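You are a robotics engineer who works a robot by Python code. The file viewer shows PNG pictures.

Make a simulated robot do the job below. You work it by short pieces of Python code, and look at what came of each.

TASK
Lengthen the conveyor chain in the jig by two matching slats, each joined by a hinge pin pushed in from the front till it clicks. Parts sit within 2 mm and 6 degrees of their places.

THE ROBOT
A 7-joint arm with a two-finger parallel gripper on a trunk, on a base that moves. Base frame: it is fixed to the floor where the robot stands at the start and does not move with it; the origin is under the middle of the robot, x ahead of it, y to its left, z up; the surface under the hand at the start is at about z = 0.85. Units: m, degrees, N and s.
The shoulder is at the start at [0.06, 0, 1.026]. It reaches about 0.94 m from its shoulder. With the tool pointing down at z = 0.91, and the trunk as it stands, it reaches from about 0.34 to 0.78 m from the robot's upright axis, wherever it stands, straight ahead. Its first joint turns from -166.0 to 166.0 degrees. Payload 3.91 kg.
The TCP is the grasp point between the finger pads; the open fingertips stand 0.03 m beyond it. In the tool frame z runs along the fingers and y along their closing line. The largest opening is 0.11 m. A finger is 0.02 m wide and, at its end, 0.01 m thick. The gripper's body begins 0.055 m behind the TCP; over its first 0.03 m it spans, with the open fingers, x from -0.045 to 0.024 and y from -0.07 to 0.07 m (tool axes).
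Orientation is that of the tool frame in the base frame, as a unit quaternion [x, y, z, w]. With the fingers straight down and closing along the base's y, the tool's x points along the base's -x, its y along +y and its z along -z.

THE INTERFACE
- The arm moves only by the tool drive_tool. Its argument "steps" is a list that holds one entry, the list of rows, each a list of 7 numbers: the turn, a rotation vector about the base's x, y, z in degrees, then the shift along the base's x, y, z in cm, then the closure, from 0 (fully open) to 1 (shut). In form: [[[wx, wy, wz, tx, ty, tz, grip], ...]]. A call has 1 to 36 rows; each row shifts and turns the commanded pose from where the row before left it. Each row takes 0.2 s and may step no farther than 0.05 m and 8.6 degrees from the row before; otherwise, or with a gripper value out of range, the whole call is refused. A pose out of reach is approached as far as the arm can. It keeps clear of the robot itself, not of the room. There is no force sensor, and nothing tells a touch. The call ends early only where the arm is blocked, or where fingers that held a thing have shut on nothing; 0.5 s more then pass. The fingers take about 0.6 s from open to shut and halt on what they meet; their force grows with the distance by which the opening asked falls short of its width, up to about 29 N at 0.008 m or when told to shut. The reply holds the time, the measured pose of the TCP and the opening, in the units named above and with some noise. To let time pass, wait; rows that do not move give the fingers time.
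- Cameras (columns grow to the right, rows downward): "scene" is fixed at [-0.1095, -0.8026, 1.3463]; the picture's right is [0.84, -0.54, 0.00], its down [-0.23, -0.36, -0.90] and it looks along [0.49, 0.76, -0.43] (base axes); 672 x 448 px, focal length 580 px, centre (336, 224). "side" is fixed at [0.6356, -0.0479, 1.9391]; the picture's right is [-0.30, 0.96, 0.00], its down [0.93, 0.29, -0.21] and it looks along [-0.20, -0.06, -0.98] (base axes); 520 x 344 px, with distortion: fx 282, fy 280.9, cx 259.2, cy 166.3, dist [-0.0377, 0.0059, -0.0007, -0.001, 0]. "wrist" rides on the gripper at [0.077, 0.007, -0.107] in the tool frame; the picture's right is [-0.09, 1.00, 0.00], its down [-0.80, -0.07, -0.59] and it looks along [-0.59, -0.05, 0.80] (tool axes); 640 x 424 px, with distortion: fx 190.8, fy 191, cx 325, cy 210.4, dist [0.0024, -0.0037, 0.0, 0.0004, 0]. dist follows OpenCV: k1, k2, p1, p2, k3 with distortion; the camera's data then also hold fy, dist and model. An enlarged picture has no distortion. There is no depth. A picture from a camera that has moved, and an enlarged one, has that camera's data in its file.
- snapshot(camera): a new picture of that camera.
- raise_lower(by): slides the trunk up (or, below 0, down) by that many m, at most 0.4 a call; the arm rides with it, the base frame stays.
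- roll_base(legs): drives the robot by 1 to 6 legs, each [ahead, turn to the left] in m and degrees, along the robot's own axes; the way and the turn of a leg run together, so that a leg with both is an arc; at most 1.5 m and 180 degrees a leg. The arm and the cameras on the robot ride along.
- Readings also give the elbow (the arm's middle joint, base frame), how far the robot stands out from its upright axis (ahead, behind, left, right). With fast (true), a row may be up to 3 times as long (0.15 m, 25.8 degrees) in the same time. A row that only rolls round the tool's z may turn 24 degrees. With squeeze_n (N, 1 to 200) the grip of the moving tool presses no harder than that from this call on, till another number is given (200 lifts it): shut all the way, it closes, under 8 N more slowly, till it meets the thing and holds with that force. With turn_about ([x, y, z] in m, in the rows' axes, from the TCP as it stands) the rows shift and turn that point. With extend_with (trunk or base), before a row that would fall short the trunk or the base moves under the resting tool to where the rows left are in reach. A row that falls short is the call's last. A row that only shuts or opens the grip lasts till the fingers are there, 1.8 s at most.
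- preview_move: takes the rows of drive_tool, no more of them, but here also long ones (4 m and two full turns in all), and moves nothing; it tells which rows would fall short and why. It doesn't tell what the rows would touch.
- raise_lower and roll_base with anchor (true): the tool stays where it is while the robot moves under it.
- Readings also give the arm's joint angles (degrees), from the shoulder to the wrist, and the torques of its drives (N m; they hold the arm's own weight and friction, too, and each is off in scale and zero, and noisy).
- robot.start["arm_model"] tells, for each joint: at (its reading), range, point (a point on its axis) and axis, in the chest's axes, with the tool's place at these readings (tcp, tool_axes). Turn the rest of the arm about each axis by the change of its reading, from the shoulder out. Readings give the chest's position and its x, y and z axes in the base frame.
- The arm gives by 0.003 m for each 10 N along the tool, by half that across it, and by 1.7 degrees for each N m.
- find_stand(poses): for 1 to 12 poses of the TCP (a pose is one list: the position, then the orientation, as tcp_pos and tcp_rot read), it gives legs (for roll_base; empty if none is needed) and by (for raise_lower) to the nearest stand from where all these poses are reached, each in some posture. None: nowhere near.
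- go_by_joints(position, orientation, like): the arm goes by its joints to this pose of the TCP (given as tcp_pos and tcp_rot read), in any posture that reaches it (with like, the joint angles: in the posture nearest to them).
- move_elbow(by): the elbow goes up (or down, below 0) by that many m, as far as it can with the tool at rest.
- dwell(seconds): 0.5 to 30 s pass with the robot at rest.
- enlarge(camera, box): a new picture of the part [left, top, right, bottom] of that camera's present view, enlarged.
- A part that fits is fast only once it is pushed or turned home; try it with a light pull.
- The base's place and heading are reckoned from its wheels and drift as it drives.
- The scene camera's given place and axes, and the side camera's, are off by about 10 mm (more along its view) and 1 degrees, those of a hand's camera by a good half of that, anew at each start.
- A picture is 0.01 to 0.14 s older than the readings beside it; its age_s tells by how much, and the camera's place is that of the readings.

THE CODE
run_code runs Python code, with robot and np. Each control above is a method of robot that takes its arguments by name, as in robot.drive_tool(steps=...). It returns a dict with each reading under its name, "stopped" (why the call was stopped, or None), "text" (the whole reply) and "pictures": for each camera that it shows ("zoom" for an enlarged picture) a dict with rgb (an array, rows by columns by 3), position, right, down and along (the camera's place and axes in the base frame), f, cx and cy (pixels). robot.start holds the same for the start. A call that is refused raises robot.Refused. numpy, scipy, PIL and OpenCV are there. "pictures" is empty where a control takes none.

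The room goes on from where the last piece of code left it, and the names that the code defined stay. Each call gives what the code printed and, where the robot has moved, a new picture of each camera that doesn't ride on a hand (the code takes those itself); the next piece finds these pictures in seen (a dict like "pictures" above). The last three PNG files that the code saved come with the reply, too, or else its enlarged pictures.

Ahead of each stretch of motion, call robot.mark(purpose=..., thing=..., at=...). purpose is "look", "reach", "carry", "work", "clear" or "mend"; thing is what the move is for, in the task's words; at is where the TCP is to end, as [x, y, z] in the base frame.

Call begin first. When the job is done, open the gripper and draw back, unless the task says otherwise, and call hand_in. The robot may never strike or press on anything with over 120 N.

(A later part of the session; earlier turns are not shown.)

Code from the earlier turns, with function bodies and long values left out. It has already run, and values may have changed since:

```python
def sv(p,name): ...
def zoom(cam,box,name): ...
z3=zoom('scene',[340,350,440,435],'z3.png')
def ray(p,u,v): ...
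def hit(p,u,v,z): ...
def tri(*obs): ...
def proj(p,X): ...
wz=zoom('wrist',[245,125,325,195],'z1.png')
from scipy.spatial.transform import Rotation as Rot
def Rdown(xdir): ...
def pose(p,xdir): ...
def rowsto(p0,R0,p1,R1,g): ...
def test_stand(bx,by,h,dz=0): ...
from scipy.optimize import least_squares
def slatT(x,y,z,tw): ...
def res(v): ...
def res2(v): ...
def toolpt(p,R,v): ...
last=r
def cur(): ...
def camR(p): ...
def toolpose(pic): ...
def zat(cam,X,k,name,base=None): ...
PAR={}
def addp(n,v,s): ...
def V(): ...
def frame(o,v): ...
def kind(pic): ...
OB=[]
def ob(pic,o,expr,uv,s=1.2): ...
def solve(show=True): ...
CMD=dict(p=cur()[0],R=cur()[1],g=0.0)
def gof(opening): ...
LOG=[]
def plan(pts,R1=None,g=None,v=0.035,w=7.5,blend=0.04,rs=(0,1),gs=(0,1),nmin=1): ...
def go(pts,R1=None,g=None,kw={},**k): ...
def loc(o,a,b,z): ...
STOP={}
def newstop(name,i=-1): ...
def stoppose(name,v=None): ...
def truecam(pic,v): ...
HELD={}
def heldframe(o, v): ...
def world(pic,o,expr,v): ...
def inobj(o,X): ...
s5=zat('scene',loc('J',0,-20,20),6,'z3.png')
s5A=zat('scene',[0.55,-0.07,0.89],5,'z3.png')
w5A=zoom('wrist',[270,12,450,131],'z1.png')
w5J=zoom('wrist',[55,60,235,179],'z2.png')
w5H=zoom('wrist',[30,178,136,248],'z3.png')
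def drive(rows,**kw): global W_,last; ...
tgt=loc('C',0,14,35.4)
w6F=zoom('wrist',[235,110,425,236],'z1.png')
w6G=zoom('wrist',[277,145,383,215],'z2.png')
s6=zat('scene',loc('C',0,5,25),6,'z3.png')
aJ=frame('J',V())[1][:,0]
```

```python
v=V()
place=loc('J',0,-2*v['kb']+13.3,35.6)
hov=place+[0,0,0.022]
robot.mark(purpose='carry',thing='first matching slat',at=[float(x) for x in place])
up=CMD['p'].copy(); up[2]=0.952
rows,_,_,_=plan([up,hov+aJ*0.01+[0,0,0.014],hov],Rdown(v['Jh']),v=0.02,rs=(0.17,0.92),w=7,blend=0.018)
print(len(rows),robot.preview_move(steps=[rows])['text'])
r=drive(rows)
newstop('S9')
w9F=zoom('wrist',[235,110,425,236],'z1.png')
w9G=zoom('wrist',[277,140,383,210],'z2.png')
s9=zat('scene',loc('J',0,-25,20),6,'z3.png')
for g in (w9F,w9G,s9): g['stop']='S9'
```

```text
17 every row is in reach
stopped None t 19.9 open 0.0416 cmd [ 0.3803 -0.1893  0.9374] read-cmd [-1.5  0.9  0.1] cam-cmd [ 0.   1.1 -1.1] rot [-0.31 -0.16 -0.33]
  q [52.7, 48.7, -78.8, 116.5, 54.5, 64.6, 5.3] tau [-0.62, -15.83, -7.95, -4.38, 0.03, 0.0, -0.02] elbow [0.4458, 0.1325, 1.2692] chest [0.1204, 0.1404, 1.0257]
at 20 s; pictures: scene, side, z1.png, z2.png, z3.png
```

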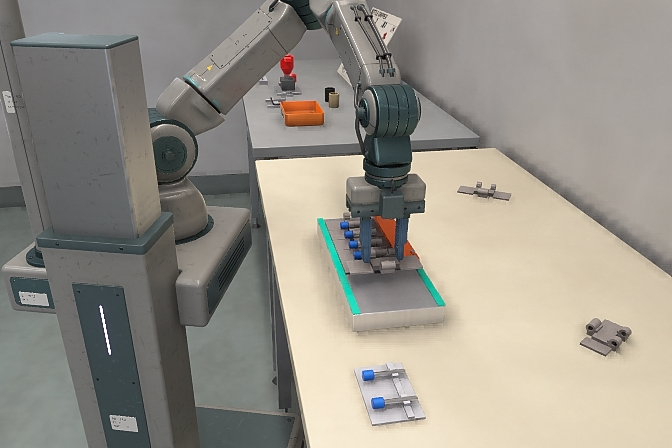

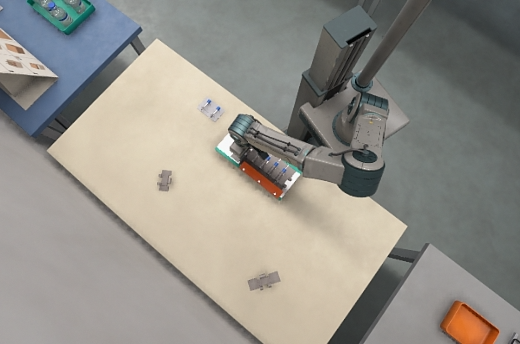

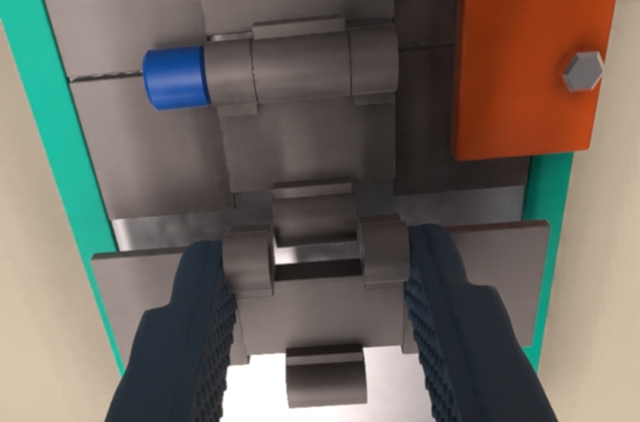

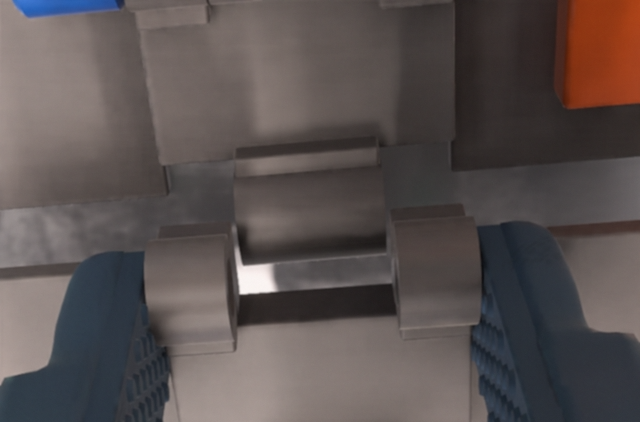

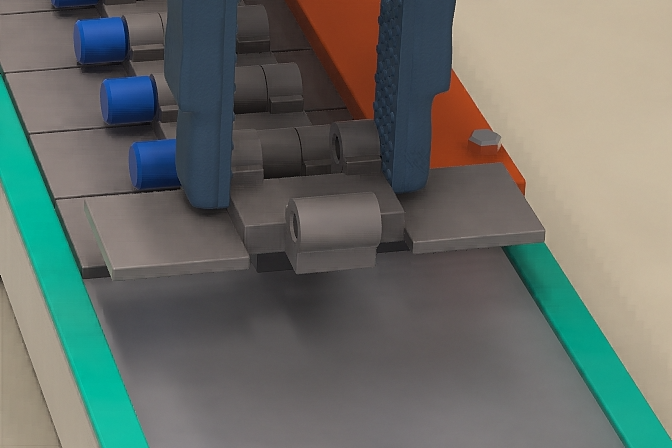

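```python
def addheld(o,x,y,z,R=None,sr=0.5,st=3):
    HELD[o]=R or Rot.from_matrix(np.array([[0,1,0],[1,0,0],[0,0,-1.]]).T)
    for a,val in zip('xyz',(x,y,z)): addp(o+a,val,st); addp(o+'r'+a,0,sr)
addheld('K',-13.3,0,35.6)
addp('lb',11.2,1);addp('lz',13.5,2);addp('fb',23,2);addp('fh',6.5,2)
for e,uv in [('(-W,L,t)',(91,259)),('(W,L,t)',(550,224)),('(-c,-L,t)',(248,363)),('(c,-L,t)',(403,354)),('(W,-L,t)',(533,345)),('(-c,-bl,h)',(246,355)),('(c,-bl,h)',(403,345))]: ob(w9F,'K',e,uv,1)
for e,uv in [('(-W,L,t)',(84,197)),('(W,L,t)',(504,163)),('(-W,-L,t)',(113,267)),('(W,-L,t)',(545,230)),('(-c,-L,t)',(249,256)),('(c,-L,t)',(414,241)),('(-s,-kb,za)',(294,224)),('(s2,kb,za)',(336,147))]: ob(s9,'K',e,uv,1.3)
for e,uv in [('(-W,-L,t)',(110,219)),('(W,-L,t)',(526,185)),('(-c,-L,t)',(233,208)),('(c,-L,t)',(394,195)),('(-c,-bl,h)',(230,192)),('(c,-bl,h)',(395,179)),('(bx,bo0,bz)',(587,72)),('(-W,L,t)',(70,82))]: ob(w9F,'J',e,uv,1)
for e,uv in [('(-c,-L,t)',(166,194)),('(c,-L,t)',(452,171)),('(-c,-bl,h)',(161,165)),('(c,-bl,h)',(455,140)),('(-s,-lb,lz)',(235,159)),('(s,-lb,lz)',(377,147))]: ob(w9G,'J',e,uv,1.3)
for e,uv in [('(-s2,lb,lz)',(235,350)),('(s2,lb,lz)',(402,339))]: ob(w9G,'K',e,uv,1.3)
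ob(s9,'J','(-W,-L,t)',(81,268));ob(s9,'J','(bx,bo0,bz)',(485,136))
solve()
def heldin(o,stop,J='J'):
    v=V(); tp,tR=stoppose(stop,v); p,R=heldframe(o,v); pj,Rj=frame(J,v)
    return inobj(J,tp+tR.apply(p))[0], Rot.from_matrix(Rj.T@tR.as_matrix()@R).as_rotvec(degrees=True)
print(heldin('K','S9'), stoppose('S9')[0]-CMD['p'])
```

```text
wrtx=-3.90(0.19)  wrrx=0.32(0.08)  wrty=-1.51(0.37)  wrry=0.21(0.06)  wrtz=-2.41(0.53)  wrrz=-0.21(0.05)  sctx=-3.17(1.57)  scrx=-0.03(0.05)  scty=3.37(1.10)  scry=0.73(0.09)  sctz=-11.22(1.85)  scrz=-0.38(0.06)  sdtx=-7.15(9.05)  sdrx=-0.18(0.34)  sdty=-2.44(6.48)  sdry=-0.27(0.48)  sdtz=11.98(2.19)  sdrz=0.96(0.12)  drx=-0.51(1.03)  dry=-0.29(1.07)  drh=0.79(0.13)  W=56.64(0.10)  L=18.22(0.06)  t=3.19(0.14)  c=21.43(0.06)  bl=11.38(0.14)  h=8.02(0.21)  za=12.01(0.16)  s=10.20(0.11)  s2=11.17(0.11)  kb=19.06(0.07)  zt=850.00(0.66)  Ax=702.95(0.40)  Ay=-103.28(0.32)  Ah=171.84(0.11)  Bx=819.23(0.63)  By=7.78(0.43)  Bh=33.49(0.20)  Jx=389.62(0.32)  Jy=-166.01(0.36)  Jh=67.60(0.09)  Jz=879.74(0.65)  fw=9.54(0.08)  fz=30.00(0.49)  fo=0.63(0.12)  ro=68.48(0.25)  ri=57.67(0.65)  rz=2.14(0.37)  b0=-128.36(0.43)  b1=190.39(0.49)  bx=63.19(0.17)  bo0=13.04(0.21)  bo1=87.15(0.45)  bo2=160.62(0.40)  bz=14.63(0.25)  S2tx=-0.43(0.36)  S2rx=0.06(0.11)  S2ty=0.25(0.32)  S2ry=0.09(0.12)  S2tz=-0.70(0.37)  S2rz=-0.05(0.10)  S3tx=-0.37(0.36)  S3rx=-0.03(0.11)  S3ty=-0.34(0.32)  S3ry=0.03(0.12)  S3tz=0.03(0.35)  S3rz=0.00(0.10)  S5tx=-0.08(0.31)  S5rx=0.05(0.09)  S5ty=-0.10(0.33)  S5ry=-0.02(0.08)  S5tz=0.16(0.34)  S5rz=-0.09(0.06)  Cx=547.07(0.33)  Cy=-66.17(0.32)  Ch=143.71(0.15)  Hx=242.96(0.64)  Hy=-384.99(0.66)  Hh=67.54(0.16)  ha=32.08(0.12)  hb=49.56(0.21)  ht=3.20(0.28)  S6tx=0.00(0.50)  S6rx=0.00(0.12)  S6ty=0.00(0.50)  S6ry=0.00(0.12)  S6tz=0.00(0.50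)  S6rz=-0.00(0.12)  S9tx=0.24(0.35)  S9rx=-0.02(0.11)  S9ty=-0.25(0.38)  S9ry=0.02(0.11)  S9tz=-0.15(0.33)  S9rz=-0.03(0.09)  Kx=-12.38(0.25)  Krx=0.03(0.17)  Ky=0.16(0.10)  Kry=-0.13(0.31)  Kz=35.69(0.61)  Krz=-0.01(0.15)  lb=9.56(0.13)  lz=12.43(0.29)  fb=23.00(2.00)  fh=6.50(2.00)
rms 0.6953640405219061
  big 11 sc A (-c,-bl,h) [426. 230.] [ 3.2128 -1.3622]
  big 25 sc B (-c,-bl,0) [241. 259.] [-3.8316 -0.2543]
  big 177 wr J (-c,-L,t) [233. 208.] [3.0196 0.3908]
(array([  0.0549, -37.2953,  21.5051]), array([-0.307 , -0.0887, -0.1982])) [-0.0003  0.0004 -0.0005]
at 20 s; pictures: none, as the robot has not moved
```

```python
aJ=frame('J',V())[1][:,0]; bJ=frame('J',V())[1][:,1]; ez=np.array([0,0,1.])
def dJ(a,b,z): return (aJ*a+bJ*b+ez*z)/1000
def rJ(a,b,z): return Rot.from_rotvec(aJ*a+bJ*b+ez*z,degrees=True)
r=go([CMD['p']+dJ(0,-1.0,-16.5)],rJ(0.2,0,0.2)*CMD['R'],v=0.005)
newstop('S10')
w10F=zoom('wrist',[235,110,425,236],'z1.png')
w10G=zoom('wrist',[277,140,383,210],'z2.png')
s10=zat('scene',loc('J',0,-25,20),6,'z3.png')
for g in (w10F,w10G,s10): g['stop']='S10'
```

```text
stopped None t 21.2 open 0.0424 cmd [ 0.3799 -0.1902  0.9209] read-cmd [-0.6 -0.2 12.2] cam-cmd [ 1.2 -0.4 10.6] rot [ 0.15 -0.35  0.01]
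  q [54.2, 48.9, -77.4, 115.8, 54.9, 64.7, 4.6] tau [1.41, -7.45, -0.32, 1.52, -0.39, -0.62, -0.05] elbow [0.449, 0.1205, 1.2713] chest [0.1207, 0.1415, 1.0255]
at 21 s; pictures: scene, side, z1.png, z2.png, z3.png
```

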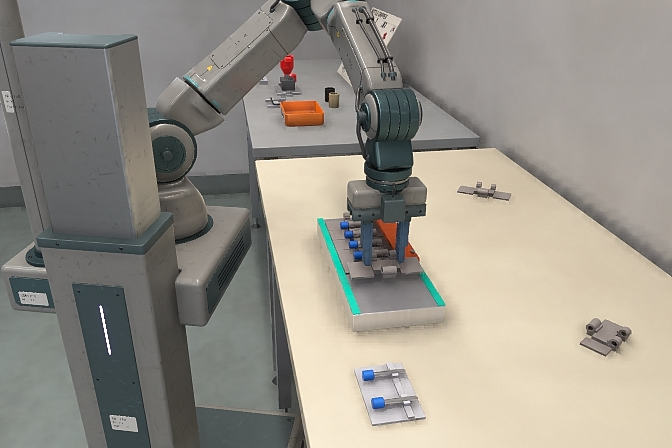

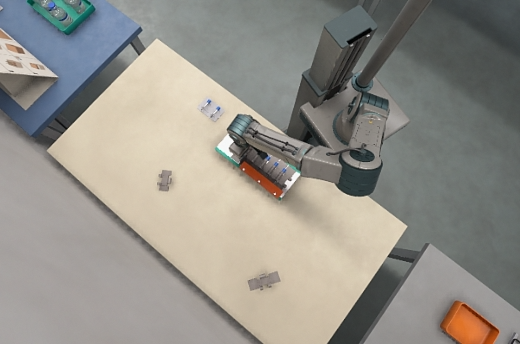

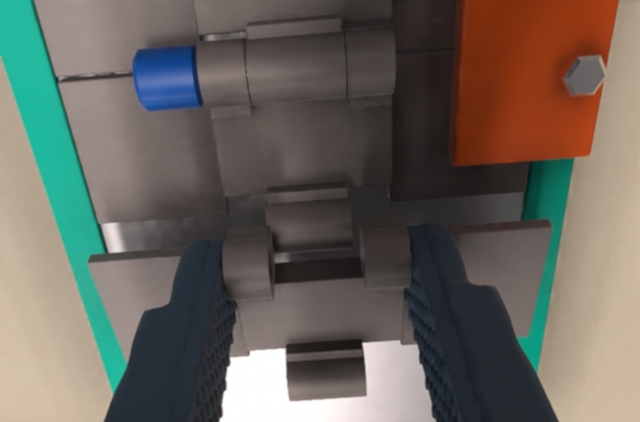

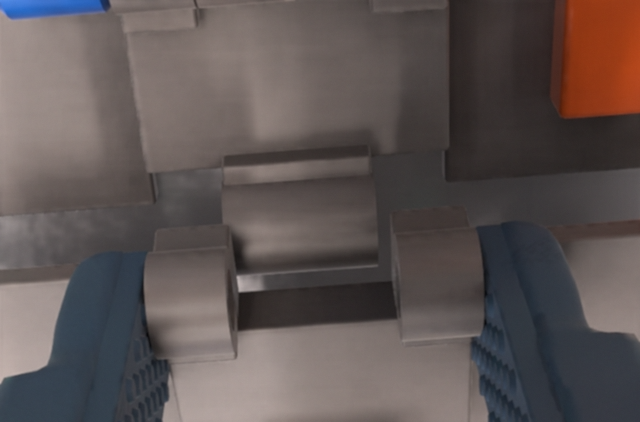

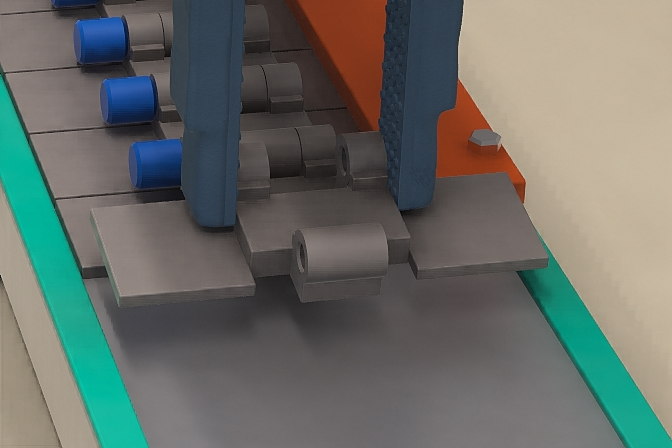

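```python
def newstop(name,i=-1,usecmd=True):
    cp,cR,rp,rq,tp,tR,*_=LOG[i]
    if usecmd: p=(np.array(rp)+tp+cp)/3; R=Rot.concatenate([cR,Rot.from_quat(rq),tR]).mean()
    else: p=(np.array(rp)+tp)/2; R=Rot.concatenate([Rot.from_quat(rq),tR]).mean()
    STOP[name]=(p,R)
    for a in 'xyz': addp(name+'t'+a,0,0.6); addp(name+'r'+a,0,0.12)
def solve(show=True,only=None,first=0):
    names=[n for n in PAR if only is None or any(n.startswith(o) and len(n)-len(o)<=2 and not n[len(o):][:1].isdigit() for o in only)]
    m=np.array([PAR[n][1] for n in names]); sg=np.array([PAR[n][2] for n in names]); v0=V(); O=OB[first:]
    def f(x):
        v=dict(v0); v.update(zip(names,x)); cams={}; out=[]
        for pic,o,e,uv,s,_ in O:
            if id(pic) not in cams: cams[id(pic)]=truecam(pic,v)
            out.append((proj(cams[id(pic)],world(pic,o,e,v))[0]-uv)/s)
        return np.r_[np.concatenate(out),(x-m)/sg]
    r=least_squares(f,[PAR[n][0] for n in names],loss='soft_l1',f_scale=2)
    sd=np.sqrt(np.diag(np.linalg.inv(r.jac.T@r.jac)))
    for n,x in zip(names,r.x): PAR[n][0]=x
    if show: print('  '.join(f'{n}={x:.2f}({s:.2f})' for n,x,s in zip(names,r.x,sd) if show is True or any(n.startswith(q) for q in show)))
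    rr=r.fun[:2*len(O)].reshape(-1,2); print('rms',np.sqrt((rr**2).mean()))
    for i,(o,e) in enumerate(zip(O,rr)):
        if np.abs(e).max()>2.2: print('  big',i+first,kind(o[0]),o[1],o[5],o[3],e*o[4])
newstop('S10',usecmd=False)
addheld('M',-12.4,0,35.6,sr=10)
n0=len(OB)
for e,uv in [('(-W,L,t)',(88,262)),('(W,L,t)',(552,227)),('(-c,-L,t)',(249,355)),('(c,-L,t)',(402,345)),('(W,-L,t)',(530,337))]: ob(w10F,'M',e,uv,1)
for e,uv in [('(-W,L,t)',(91,208)),('(W,L,t)',(508,173)),('(-W,-L,t)',(118,296)),('(W,-L,t)',(549,257)),('(-c,-L,t)',(255,285)),('(c,-L,t)',(418,270)),('(-s,-kb,za)',(301,256)),('(s2,kb,za)',(343,158))]: ob(s10,'M',e,uv,1.3)
for e,uv in [('(-W,-L,t)',(99,224)),('(W,-L,t)',(526,191)),('(bx,bo0,bz)',(590,75)),('(-W,L,t)',(58,82))]: ob(w10F,'J',e,uv,1)
for e,uv in [('(-c,-L,t)',(154,204)),('(c,-L,t)',(445,181)),('(-c,-bl,h)',(149,174)),('(c,-bl,h)',(449,149)),('(-s,-lb,lz)',(223,168)),('(s,-lb,lz)',(370,156))]: ob(w10G,'J',e,uv,1.3)
solve(only=['M','S10'],first=n0)
print(heldin('M','S10'), (stoppose('S10')[0]-CMD['p'])@frame('J',V())[1]*1000)
def heldpts(o,stop,pts,J='J'):
    v=V(); tp,tR=stoppose(stop,v); p,R=heldframe(o,v); return inobj(J,tp+tR.apply(p+np.array(pts)@R.T/1000))
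print(heldpts('M','S10',[(0,19.06,12),(-11,22,0),(0,-23,0),(-57,-18,0),(57,-18,0),(0,18.2,0)]))
```

```text
S10tx=0.55(0.12)  S10rx=-0.02(0.11)  S10ty=-0.12(0.13)  S10ry=-0.05(0.12)  S10tz=-0.41(0.23)  S10rz=-0.12(0.09)  Mx=-11.43(0.18)  Mrx=0.21(0.18)  My=0.25(0.11)  Mry=7.83(0.38)  Mz=36.13(0.23)  Mrz=0.09(0.15)
rms 0.7890217906759585
  big 212 wr J (-c,-bl,h) [149. 174.] [-3.4766 -0.8309]
(array([  1.6144, -37.2795,  15.9412]), array([ 8.3164, -0.0035,  0.1261])) [ 0.9173 -0.0593 11.0223]
[[  1.5737 -20.1556  30.5718]
 [ -9.4339 -15.535   19.1208]
 [  1.6649 -60.0376  12.6145]
 [-55.3459 -55.2149  13.3251]
 [ 58.6538 -54.9654  13.3502]
 [  1.5744 -19.2709  18.5736]]
at 21 s; pictures: none, as the robot has not moved
```

```python
def row(d,g=None,w=(0,0,0)): return [float(x) for x in np.r_[w,np.array(d)*100,CMD['g'] if g is None else g]]
robot.mark(purpose='mend',thing='first matching slat',at=[float(x) for x in CMD['p']+dJ(-1.5,0.5,8.5)])
r=drive([row(dJ(0,0,5)),row(dJ(-0.3,0,4.5)),row(dJ(-0.7,0.3,0)),row(dJ(-0.5,0.2,-1))])
def shots(name,X,bF=[235,110,425,236],bG=[277,140,383,210],usecmd=True):
    newstop(name,usecmd=usecmd)
    F=zoom('wrist',bF,'z1.png'); G=zoom('wrist',bG,'z2.png'); s=zat('scene',X,6,'z3.png')
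    for g in (F,G,s): g['stop']=name
    return F,G,s
w11F,w11G,s11=shots('S11',loc('J',0,-25,20),usecmd=False)
```

```text
stopped None t 22.4 open 0.0417 cmd [ 0.3787 -0.1892  0.9294] read-cmd [-0.3 -0.9 -0.2] cam-cmd [ 1.6 -0.3 -0.5] rot [-0.13 -0.25 -0.07]
  q [53.7, 48.6, -77.4, 116.7, 55.0, 63.9, 4.4] tau [-1.06, -15.07, -7.62, -3.94, 0.03, 0.1, -0.03] elbow [0.4489, 0.127, 1.2713] chest [0.1208, 0.1398, 1.0257]
at 22 s; pictures: scene, side, z1.png, z2.png, z3.png
```

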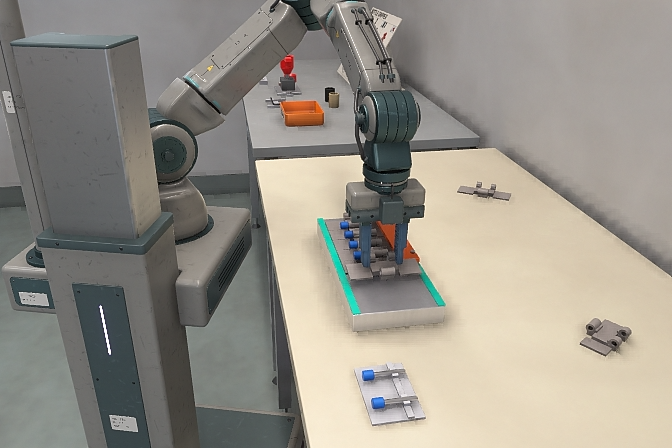

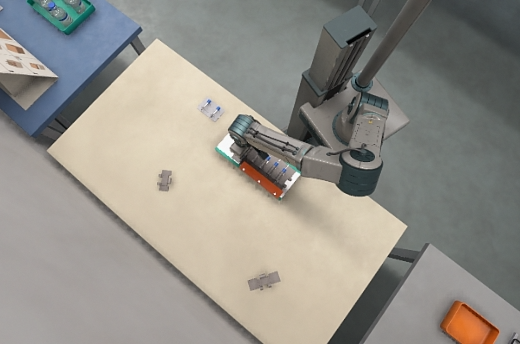

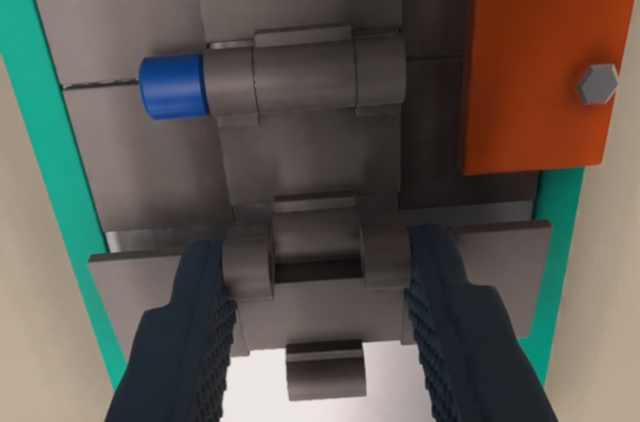

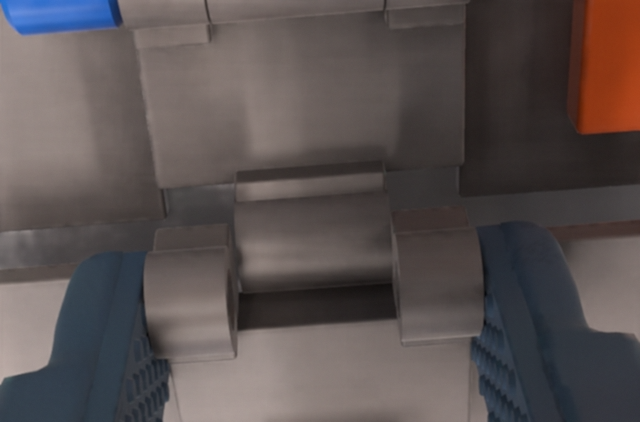

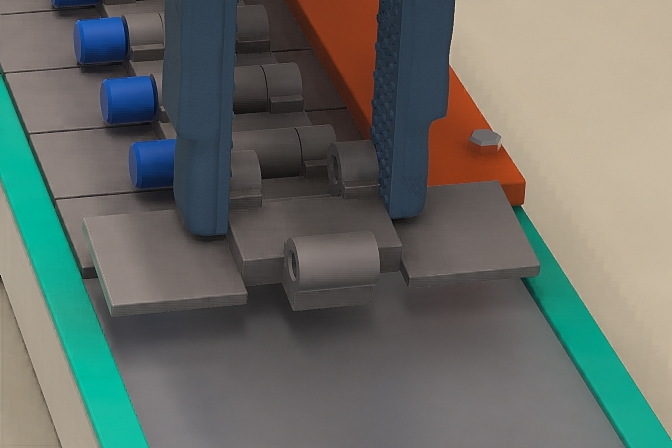

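```python
n0=len(OB)
for e,uv in [('(-W,L,t)',(83,217)),('(W,L,t)',(499,182)),('(-W,-L,t)',(111,305)),('(W,-L,t)',(540,266)),('(-c,-L,t)',(247,293)),('(c,-L,t)',(410,278)),('(-s,-kb,za)',(293,265))]: ob(s11,'M',e,uv,1.3)
for e,uv in [('(-W,-L,t)',(104,232)),('(W,-L,t)',(536,200)),('(bx,bo0,bz)',(602,84)),('(-W,L,t)',(62,91))]: ob(w11F,'J',e,uv,1)
for e,uv in [('(-c,-L,t)',(164,218)),('(c,-L,t)',(460,196)),('(c,-bl,h)',(464,163)),('(-s,-lb,lz)',(236,183)),('(s,-lb,lz)',(384,172))]: ob(w11G,'J',e,uv,1.3)
solve(only=['S11'],first=n0)
print(heldin('M','S11'), (stoppose('S11')[0]-CMD['p'])@frame('J',V())[1]*1000)
print(heldpts('M','S11',[(0,19.06,12),(-11,22,0),(0,-23,0),(-57,-18,0),(57,-18,0),(-57,18.2,0),(57,18.2,0)]))
```

```text
S11tx=0.33(0.10)  S11rx=0.02(0.11)  S11ty=0.92(0.10)  S11ry=-0.01(0.10)  S11tz=-0.30(0.12)  S11rz=-0.08(0.08)
rms 0.7305683260783129
(array([ -0.051 , -36.2419,  12.857 ]), array([8.0332, 0.0164, 0.1208])) [ 0.7652  0.6572 -0.6171]
[[ -0.0855 -19.0459  27.4029]
 [-11.0968 -14.4811  15.933 ]
 [ -0.0032 -59.0161   9.6428]
 [-57.0135 -54.1861  10.3494]
 [ 56.9863 -53.9443  10.3337]
 [-57.0888 -18.3414  15.4083]
 [ 56.911  -18.0996  15.3926]]
at 22 s; pictures: none, as the robot has not moved
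```

```python
robot.mark(purpose='carry',thing='first matching slat',at=[float(x) for x in CMD['p']+dJ(-0.1,-1.1,-13.6)])
r=drive([row(dJ(-0.1,-0.6,-2)),row(dJ(0,-0.5,-3)),row(dJ(0,0,-3)),row(dJ(0,0,-2.4)),row(dJ(0,0,-2)),row(dJ(0,0,-1.2))])
w12F,w12G,s12=shots('S12',loc('J',0,-25,20),usecmd=False)
```

```text
stopped None t 23.9 open 0.0417 cmd [ 0.3782 -0.1902  0.9158] read-cmd [ 0.5 -0.6  2.6] cam-cmd [ 0.9 -0.   3.1] rot [-0.32 -0.12  0.14]
  q [54.3, 50.2, -76.7, 117.1, 56.8, 63.3, 3.1] tau [-0.2, -13.06, -6.35, -2.48, -0.06, -0.23, 0.07] elbow [0.4528, 0.1244, 1.2624] chest [0.1207, 0.1403, 1.0258]
at 24 s; pictures: scene, side, z1.png, z2.png, z3.png
```

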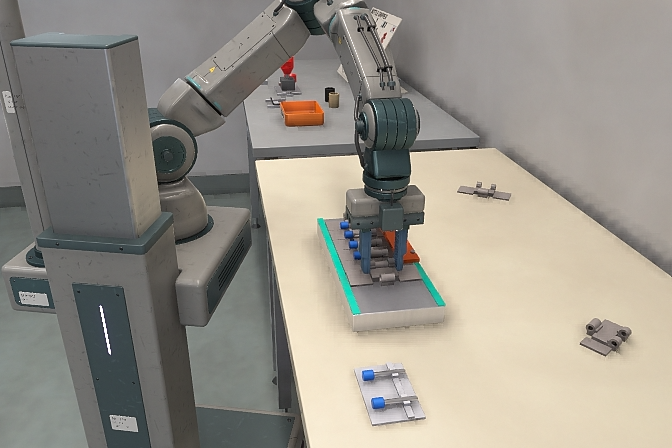

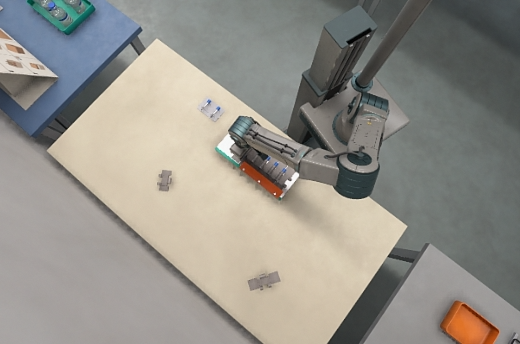

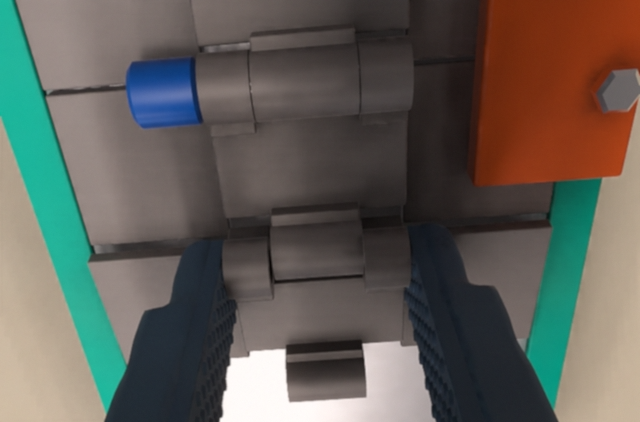

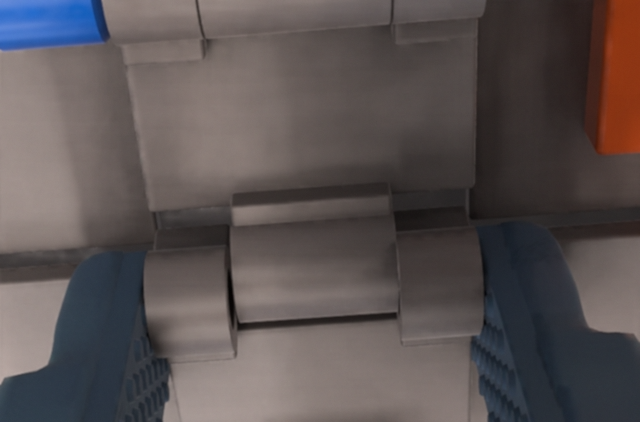

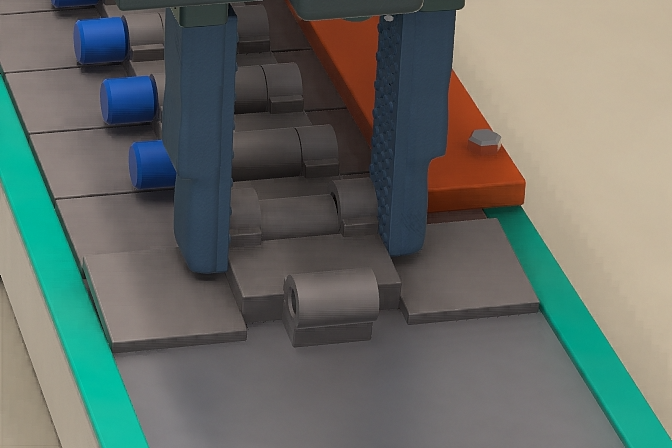

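```python
n0=len(OB)
addheld('N',-11.4,0,36.1,sr=10)
for e,uv in [('(-W,L,t)',(88,262)),('(W,L,t)',(552,227)),('(-c,-L,t)',(249,356)),('(c,-L,t)',(402,346)),('(W,-L,t)',(530,338))]: ob(w12F,'N',e,uv,1)
for e,uv in [('(-W,L,t)',(84,257)),('(W,L,t)',(498,218)),('(-W,-L,t)',(112,343)),('(W,-L,t)',(539,303)),('(-c,-L,t)',(246,331)),('(c,-L,t)',(409,315)),('(-s,-kb,za)',(293,302))]: ob(s12,'N',e,uv,1.3)
ob(s12,'N','(-s,-fb,0)',(295,347));ob(s12,'N','(s,-fb,0)',(371,340))
for e,uv in [('(-W,-L,t)',(89,245)),('(W,-L,t)',(550,211)),('(bx,bo0,bz)',(624,90)),('(-W,L,t)',(45,96))]: ob(w12F,'J',e,uv,1)
for e,uv in [('(-c,-bl,h)',(150,211)),('(c,-bl,h)',(474,186)),('(-s,-lb,lz)',(232,206)),('(s,-lb,lz)',(389,195))]: ob(w12G,'J',e,uv,1.3)
solve(only=['S12','N','fb'],first=n0)
print(heldin('N','S12'), (stoppose('S12')[0]-CMD['p'])@frame('J',V())[1]*1000)
fb=V()['fb']
print(heldpts('N','S12',[(0,19.06,12),(0,-fb,0),(-57,-18,0),(57,-18,0),(-57,18.2,0),(57,18.2,0)]), -38.12-fb)
```

```text
fb=22.92(0.38)  S12tx=0.17(0.11)  S12rx=-0.01(0.11)  S12ty=0.28(0.12)  S12ry=-0.03(0.11)  S12tz=-0.34(0.21)  S12rz=-0.04(0.08)  Nx=-11.56(0.17)  Nrx=0.09(0.18)  Ny=0.23(0.11)  Nry=7.17(0.40)  Nz=36.04(0.22)  Nrz=-0.02(0.15)
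rms 0.7944682349399667
(array([ -0.0953, -38.0176,   2.5114]), array([ 7.0862, -0.1364,  0.2897])) [0.8081 0.2958 2.4889]
[[ -0.219  -20.5839  16.7709]
 [  0.0236 -60.7638  -0.3161]
 [-57.001  -56.159    0.1379]
 [ 56.9972 -55.6008   0.4441]
 [-57.1889 -20.2359   4.6033]
 [ 56.8093 -19.6778   4.9096]] -61.04153669216738
at 24 s; pictures: none, as the robot has not moved
```

```python
robot.mark(purpose='clear',thing='first matching slat',at=[float(x) for x in CMD['p']+dJ(0,0,2)])
r=drive([row(dJ(0,0,1),gof(0.038)),row(dJ(0,0,1),gof(0.042)),row(dJ(0,0,0),gof(0.046)),row(dJ(0,0,0),gof(0.052))])
w13F,w13G,s13=shots('S13',loc('J',0,-25,20))
```

```text
stopped None t 25.0 open 0.052 cmd [ 0.3782 -0.1902  0.9178] read-cmd [ 1.  -1.1 -0.7] cam-cmd [ 0.4  0.8 -1.7] rot [ 0.12 -0.13  0.12]
  q [54.6, 50.1, -76.4, 117.1, 56.8, 63.3, 2.9] tau [-0.46, -16.16, -7.77, -4.26, -0.02, 0.01, 0.02] elbow [0.4543, 0.1231, 1.2606] chest [0.1208, 0.1398, 1.0257]
at 25 s; pictures: scene, side, z1.png, z2.png, z3.png
```

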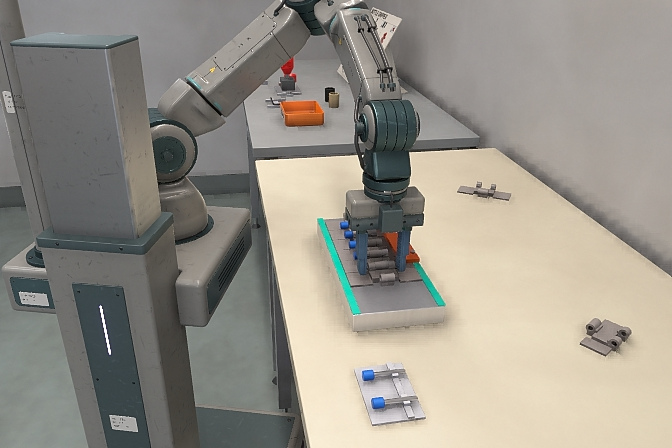

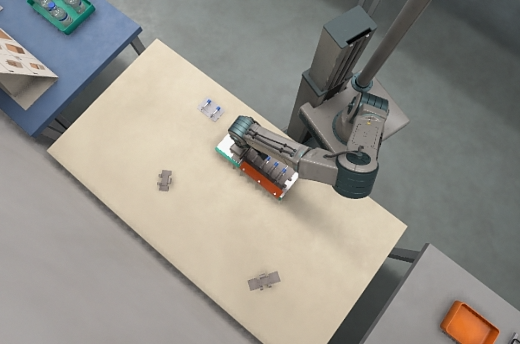

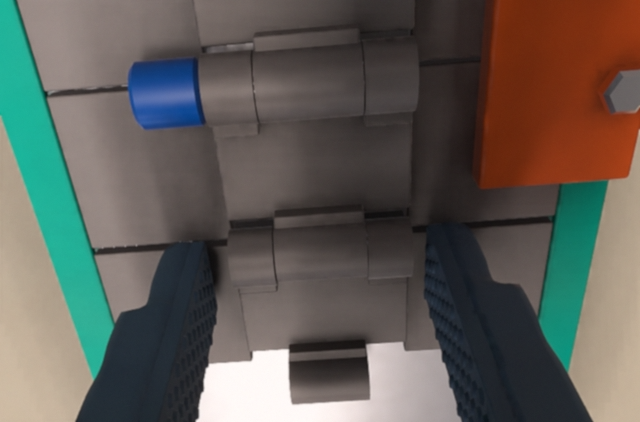

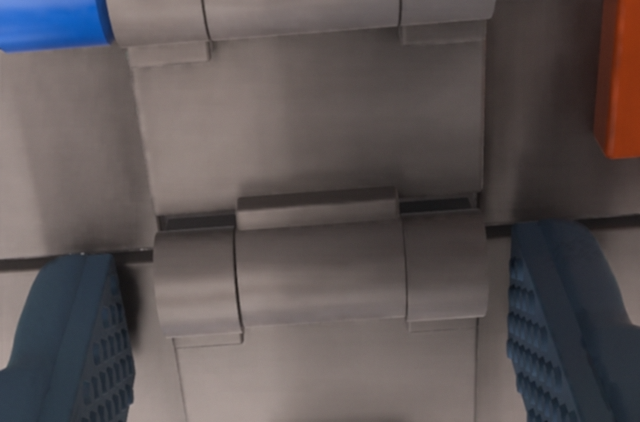

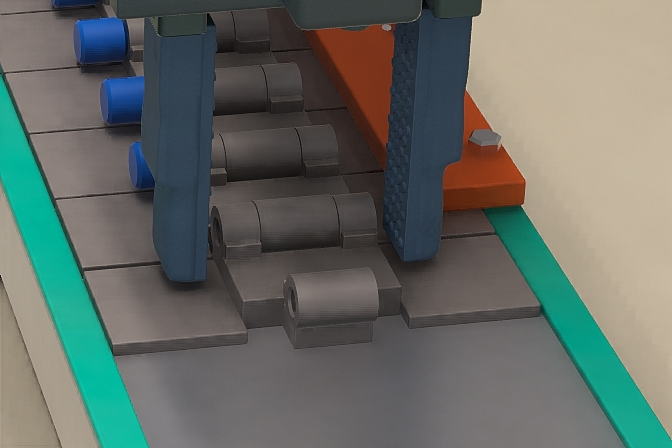

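```python
n0=len(OB)
v=V(); q=loc('J',0,-38.1,0)*1000
addp('Dx',q[0],5);addp('Dy',q[1],5);addp('Dh',v['Jh'],3);addp('Dz',v['Jz'],0.01)
for e,uv in [('(-W,L,t)',(94,254)),('(W,L,t)',(553,222)),('(-c,-L,t)',(252,360)),('(c,-L,t)',(405,350))]: ob(w13F,'D',e,uv,1)
for e,uv in [('(-W,-L,t)',(113,344)),('(W,-L,t)',(540,305)),('(-c,-L,t)',(247,332)),('(c,-L,t)',(410,317)),('(-s,-kb,za)',(291,299))]: ob(s13,'D',e,uv,1.3)
for e,uv in [('(-W,-L,t)',(92,248)),('(W,-L,t)',(554,215)),('(-W,L,t)',(47,97))]: ob(w13F,'J',e,uv,1)
for e,uv in [('(-c,-bl,h)',(156,216)),('(c,-bl,h)',(481,191)),('(-s,-lb,lz)',(237,211)),('(s,-lb,lz)',(396,200)),('(-s2,lb,lz)',(208,60)),('(s2,lb,lz)',(403,45))]: ob(w13G,'J',e,uv,1.3)
for e,uv in [('(-s2,lb,lz)',(241,343)),('(s2,lb,lz)',(411,332))]: ob(w13G,'D',e,uv,1.3)
solve(only=['S13','D'],first=n0)
print('slat 1 in chain frame',inobj('J',loc('D',0,0,0)),V()['Dh']-V()['Jh'],(stoppose('S13')[0]-CMD['p'])@frame('J',V())[1]*1000)
n0=len(OB)
for n,val,s in (('pa1',-24,10),('pb1',24,10),('pa2',-24,10),('pb2',-24,10),('pl',58,10),('pz',10,3)): addp(n,val,s)
for pic,e,uv in [(z3,'(pa1,pb1,pz)',(192,138)),(z3,'(pa1+pl,pb1,pz)',(417,111)),(z3,'(pa2,pb2,pz)',(243,284)),(z3,'(pa2+pl,pb2,pz)',(482,253)),
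   (wz,'(pa1,pb1,pz)',(395,191)),(wz,'(pa1+pl,pb1,pz)',(365,335)),(wz,'(pa2,pb2,pz)',(245,149)),(wz,'(pa2+pl,pb2,pz)',(225,299)),(w5H,'(pa1+pl,pb1,pz)',(452,260)),(w5H,'(pa2+pl,pb2,pz)',(409,356))]: ob(pic,'H',e,uv,2)
solve(only=['pa','pb','pl','pz'],first=n0)
c=truecam(w13F,V()); print('seated head',inobj('J',[hit(c,*uv,V()['Jz']/1000+0.019) for uv in [(128,92),(198,92)]]))
```

```text
S13tx=-0.23(0.10)  S13rx=-0.00(0.11)  S13ty=0.14(0.11)  S13ry=-0.06(0.11)  S13tz=-0.30(0.22)  S13rz=-0.07(0.08)  Dx=374.95(0.11)  Dy=-201.59(0.12)  Dh=67.60(0.17)  Dz=879.74(0.01)
rms 0.8894177429778535
  big 266 wr J (-c,-bl,h) [156. 216.] [-4.2104 -0.6361]
  big 273 wr D (s2,lb,lz) [411. 332.] [-2.9433 -0.2696]
slat 1 in chain frame [[ -0.0061 -38.4856  -0.0001]] -0.006960835860269299 [ 0.1892  0.126  -1.091 ]
pl=53.19(0.26)  pz=9.94(0.27)
rms 2.06465325708243
  big 274 sc H (pa1,pb1,pz) [192. 138.] [10.1224  1.1723]
  big 276 sc H (pa2,pb2,pz) [243. 284.] [ 8.2026 -3.4929]
  big 280 wr H (pa2,pb2,pz) [245. 149.] [3.4809 4.8395]
  big 282 wr H (pa1+pl,pb1,pz) [452. 260.] [0.7914 4.8602]
seated head [[-34.4316  21.7246  19.    ]
 [-21.1004  20.6893  19.    ]]
at 25 s; pictures: none, as the robot has not moved
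```

```python
solve(only=['pa1','pb1','pa2','pb2','pl','pz'],first=n0)
v=V()
grasp=loc('H',v['pa1']+2,v['pb1'],v['pz']-4.5+30); hov=grasp+[0,0,0.022]
robot.mark(purpose='reach',thing='first hinge pin',at=[float(x) for x in grasp])
up=CMD['p']+[0,0,0.045]
rows,_,_,_=plan([up,[hov[0],hov[1],0.955],hov],Rdown(v['Hh']+90),gof(0.028),v=0.035,rs=(0.12,0.93),gs=(0.2,0.8),w=12,blend=0.025)
rows,_,_,_=plan([up,[hov[0],hov[1],0.955],hov],Rdown(v['Hh']+90),gof(0.028),v=0.035,rs=(0.08,0.95),gs=(0.2,0.8),w=8.5,blend=0.025)
print(len(rows),robot.preview_move(steps=[rows])['text'])
r=drive(rows)
w14F,w14G,s14=shots('S14',loc('H',0,10,20),bF=[235,130,425,256],bG=[277,155,383,225])
```

```text
pa1=-26.11(0.34)  pb1=24.94(0.35)  pa2=-25.95(0.34)  pb2=-24.89(0.33)  pl=55.25(0.38)  pz=10.16(0.26)
rms 0.8406531191673869
15 every row is in reach
stopped None t 28.4 open 0.0277 cmd [ 0.2302 -0.3527  0.9077] read-cmd [ 0.6  0.7 -0.8] cam-cmd [ 0.2  0.7 -1.3] rot [ 0.01 -0.02 -0.  ]
  q [98.0, 46.8, -51.1, 95.0, 41.5, 58.9, -90.9] tau [-0.36, -20.2, -6.62, -5.3, -0.01, -0.08, 0.05] elbow [0.3333, -0.0528, 1.2705] chest [0.1208, 0.1398, 1.0252]
at 28 s; pictures: scene, side, z1.png, z2.png, z3.png
```

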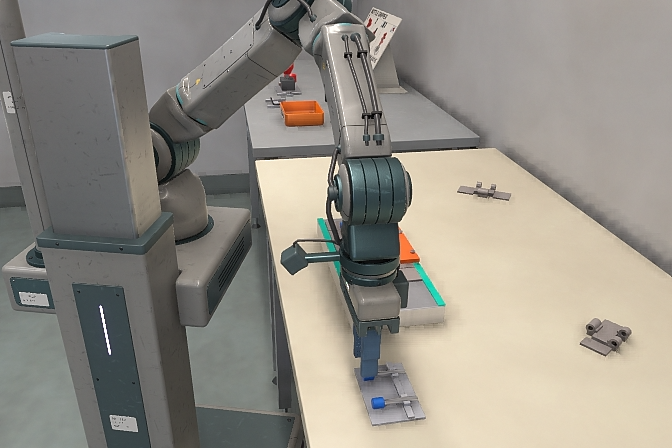

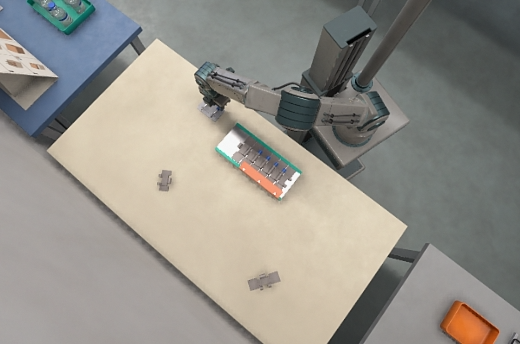

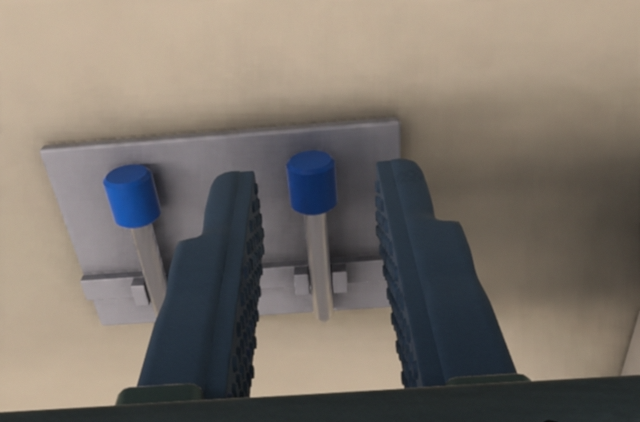

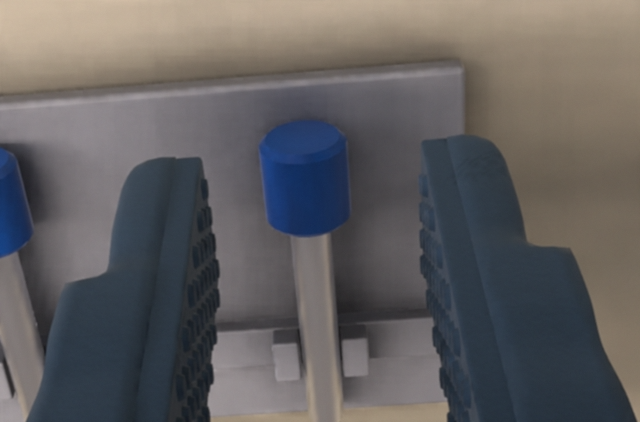

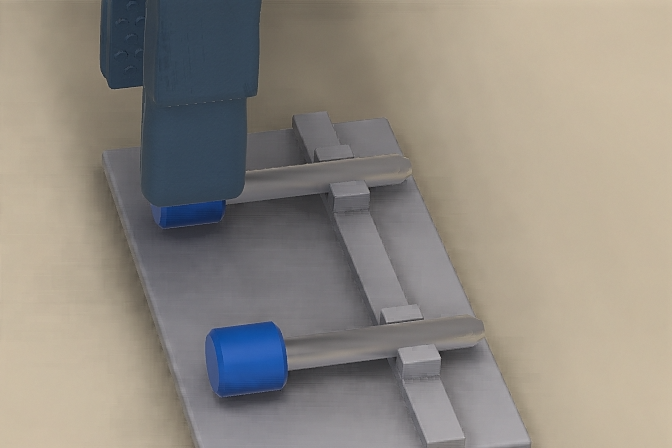

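```python
for e,uv in [('(-ha,-hb,ht)',(41,151)),('(-ha,hb,ht)',(399,123)),('(ha,-hb,ht)',(102,325)),('(pa1,pb1,pz)',(310,163)),('(pa2,pb2,pz)',(127,175)),('(pa1+pl,pb1,pz)',(324,320))]: ob(w14F,'H',e,uv,1)
for e,uv in [('(-ha,hb,ht)',(464,68)),('(pa1,pb1,pz)',(303,138))]: ob(w14G,'H',e,uv,1.3)
for e,uv in [('(-ha,hb,ht)',(103,152)),('(ha,hb,ht)',(386,118)),('(pa2,pb2,pz)',(212,364)),('(pa2+pl,pb2,pz)',(484,329)),('(pa1+pl,pb1,pz)',(411,167))]: ob(s14,'H',e,uv,1.5)
solve(show=['wr','H','p','S14','zt','J','h','f','S13','D'])
v=V(); tp,tR=stoppose('S14'); print(inobj('H',toolpt(tp,tR,[(0,0,0.03)])),(tp-CMD['p'])@frame('J',v)[1]*1000)
c=truecam(w14G,v); print('head',inobj('H',[hit(c,*uv,v['zt']/1000+z) for uv,z in [((259,152),.0102),((347,145),.0102),((309,236),.0172),((291,245),.0102),((331,242),.0102)]]))
```

```text
wrtx=-3.93(0.18)  wrrx=0.33(0.07)  wrty=-1.50(0.28)  wrry=0.22(0.05)  wrtz=-2.47(0.31)  wrrz=-0.20(0.04)  h=7.82(0.20)  zt=849.89(0.26)  Jx=389.43(0.20)  Jy=-166.26(0.23)  Jh=67.66(0.07)  Jz=879.74(0.16)  fw=9.55(0.08)  fz=30.03(0.31)  fo=0.65(0.10)  Hx=242.74(0.40)  Hy=-385.43(0.41)  Hh=67.57(0.11)  ha=32.07(0.10)  hb=49.46(0.15)  ht=3.20(0.27)  fb=22.98(0.40)  fh=6.50(2.00)  S13tx=-0.40(0.23)  S13rx=-0.01(0.11)  S13ty=-0.06(0.25)  S13ry=-0.05(0.11)  S13tz=-0.21(0.29)  S13rz=-0.03(0.09)  Dx=374.76(0.24)  Dy=-201.88(0.27)  Dh=67.60(0.17)  Dz=879.74(0.01)  pa1=-26.21(0.23)  pb1=24.87(0.18)  pa2=-26.21(0.21)  pb2=-24.95(0.21)  pl=55.74(0.24)  pz=10.34(0.28)  S14tx=0.41(0.43)  S14rx=0.02(0.11)  S14ty=0.19(0.40)  S14ry=-0.01(0.12)  S14tz=0.19(0.42)  S14rz=0.00(0.10)
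rms 0.7060715971849718
  big 11 sc A (-c,-bl,h) [426. 230.] [ 3.3603 -0.8033]
  big 25 sc B (-c,-bl,0) [241. 259.] [-3.7765 -0.2797]
  big 121 wr C (-c,-L,t) [263. 349.] [ 2.2526 -1.2478]
  big 177 wr J (-c,-L,t) [233. 208.] [3.1649 0.4767]
  big 212 wr J (-c,-bl,h) [149. 174.] [-3.0549 -0.8765]
  big 266 wr J (-c,-bl,h) [156. 216.] [-3.6326 -0.6107]
[[-23.6733  26.2833  27.2879]] [ 0.3784  0.8583 -0.4861]
head [[-24.5963  18.2157  10.2   ]
 [-24.6576  31.3906  10.2   ]
 [-13.6207  24.8109  17.2   ]
 [ -7.9466  21.6177  10.2   ]
 [ -7.9757  27.9454  10.2   ]]
at 28 s; pictures: none, as the robot has not moved
```

```python
r=go([CMD['p']+dJ(-1.1,-1.2,-21.4)],v=0.008)
w15F,w15G,s15=shots('S15',loc('H',0,10,20),bF=[235,130,425,256],bG=[277,160,383,230])
```

```text
stopped None t 29.6 open 0.0277 cmd [ 0.2287 -0.3534  0.8863] read-cmd [-0.2 -1.2 -0.9] cam-cmd [-0.8 -0.7 -2.7] rot [-0.04  0.03 -0.08]
  q [99.1, 48.4, -49.5, 95.4, 42.8, 56.7, -91.8] tau [-0.35, -20.57, -6.27, -4.83, 0.0, -0.09, 0.02] elbow [0.3307, -0.0621, 1.2587] chest [0.1207, 0.1398, 1.0252]
at 30 s; pictures: scene, side, z1.png, z2.png, z3.png
```

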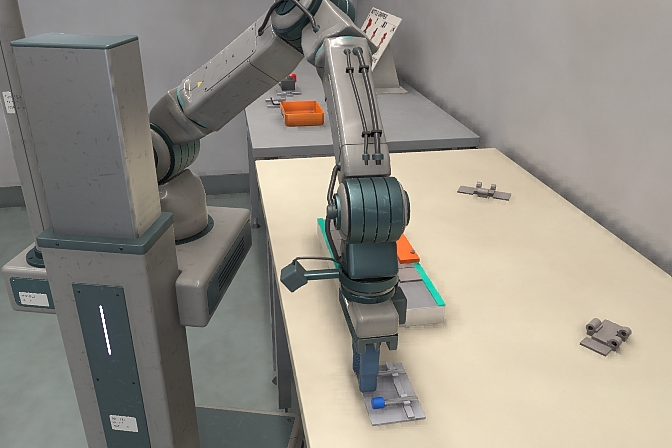

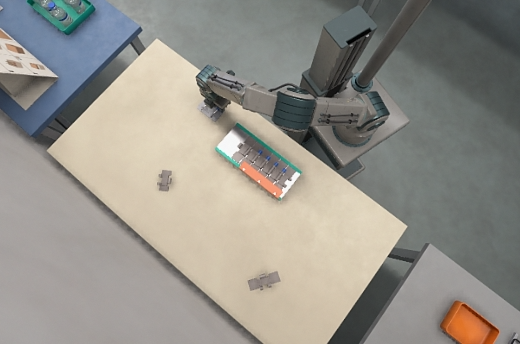

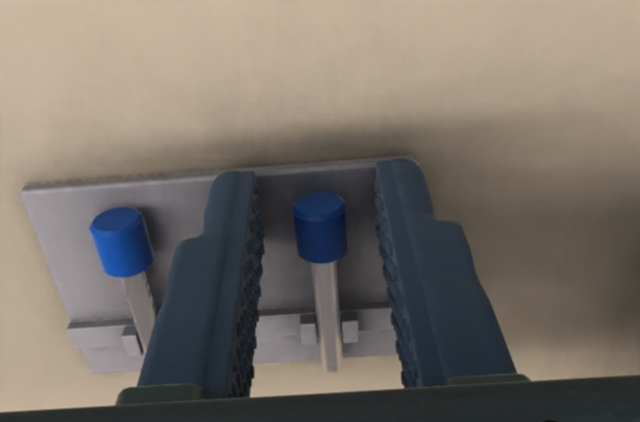

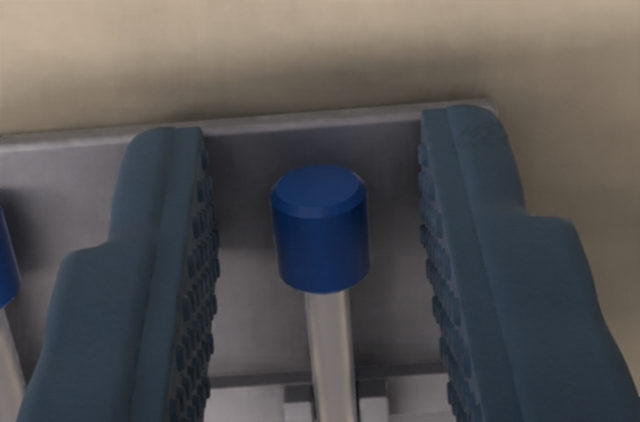

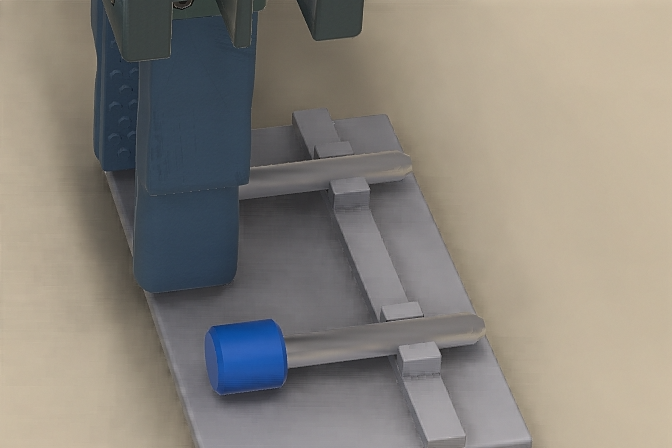

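```python
n0=len(OB)
for e,uv in [('(-ha,-hb,ht)',(21,190)),('(ha,-hb,ht)',(93,374)),('(pa1,pb1,pz)',(319,205)),('(pa2,pb2,pz)',(116,219)),('(pa1+pl,pb1,pz)',(333,372))]: ob(w15F,'H',e,uv,1)
for e,uv in [('(-ha,hb,ht)',(495,104)),('(pa1,pb1,pz)',(319,186))]: ob(w15G,'H',e,uv,1.3)
solve(only=['S15'],first=n0)
v=V(); tp,tR=stoppose('S15'); q=inobj('H',toolpt(tp,tR,[(0,0,0.03)]))[0]; print(q,(tp-CMD['p'])@frame('J',v)[1]*1000)
if abs(q[0]+25)<1.3 and abs(q[1]-24.9)<1.2 and 3.8<q[2]<7.5:
    r=drive([row([0,0,0],gof(0.019)),row([0,0,0],gof(0.012)),row([0,0,0],gof(0.003))])
    w16F,w16G,s16=shots('S16',loc('H',0,10,20),bF=[235,130,425,256],bG=[277,180,383,250])
```

```text
S15tx=1.09(0.20)  S15rx=0.03(0.11)  S15ty=0.43(0.15)  S15ry=0.05(0.12)  S15tz=0.58(0.33)  S15rz=-0.08(0.10)
rms 1.2630891744616584
  big 301 wr H (pa1+pl,pb1,pz) [333. 372.] [ 0.0579 -2.5922]
  big 302 wr H (-ha,hb,ht) [495. 104.] [2.0372 3.8774]
[-24.4011  24.3329   5.7748] [ 0.7854  0.1013 -0.5992]
stopped None t 31.0 open 0.0119 cmd [ 0.2287 -0.3534  0.8863] read-cmd [-0.3 -1.5 -0.4] cam-cmd [-0.8 -1.1 -2.2] rot [-0.    0.03 -0.1 ]
  q [99.2, 48.4, -49.5, 95.3, 42.8, 56.8, -91.7] tau [-0.54, -20.35, -6.22, -5.18, -0.04, -0.04, 0.01] elbow [0.3307, -0.0621, 1.2587] chest [0.1207, 0.1398, 1.0252]
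at 31 s; pictures: scene, side, z1.png, z2.png, z3.png
```

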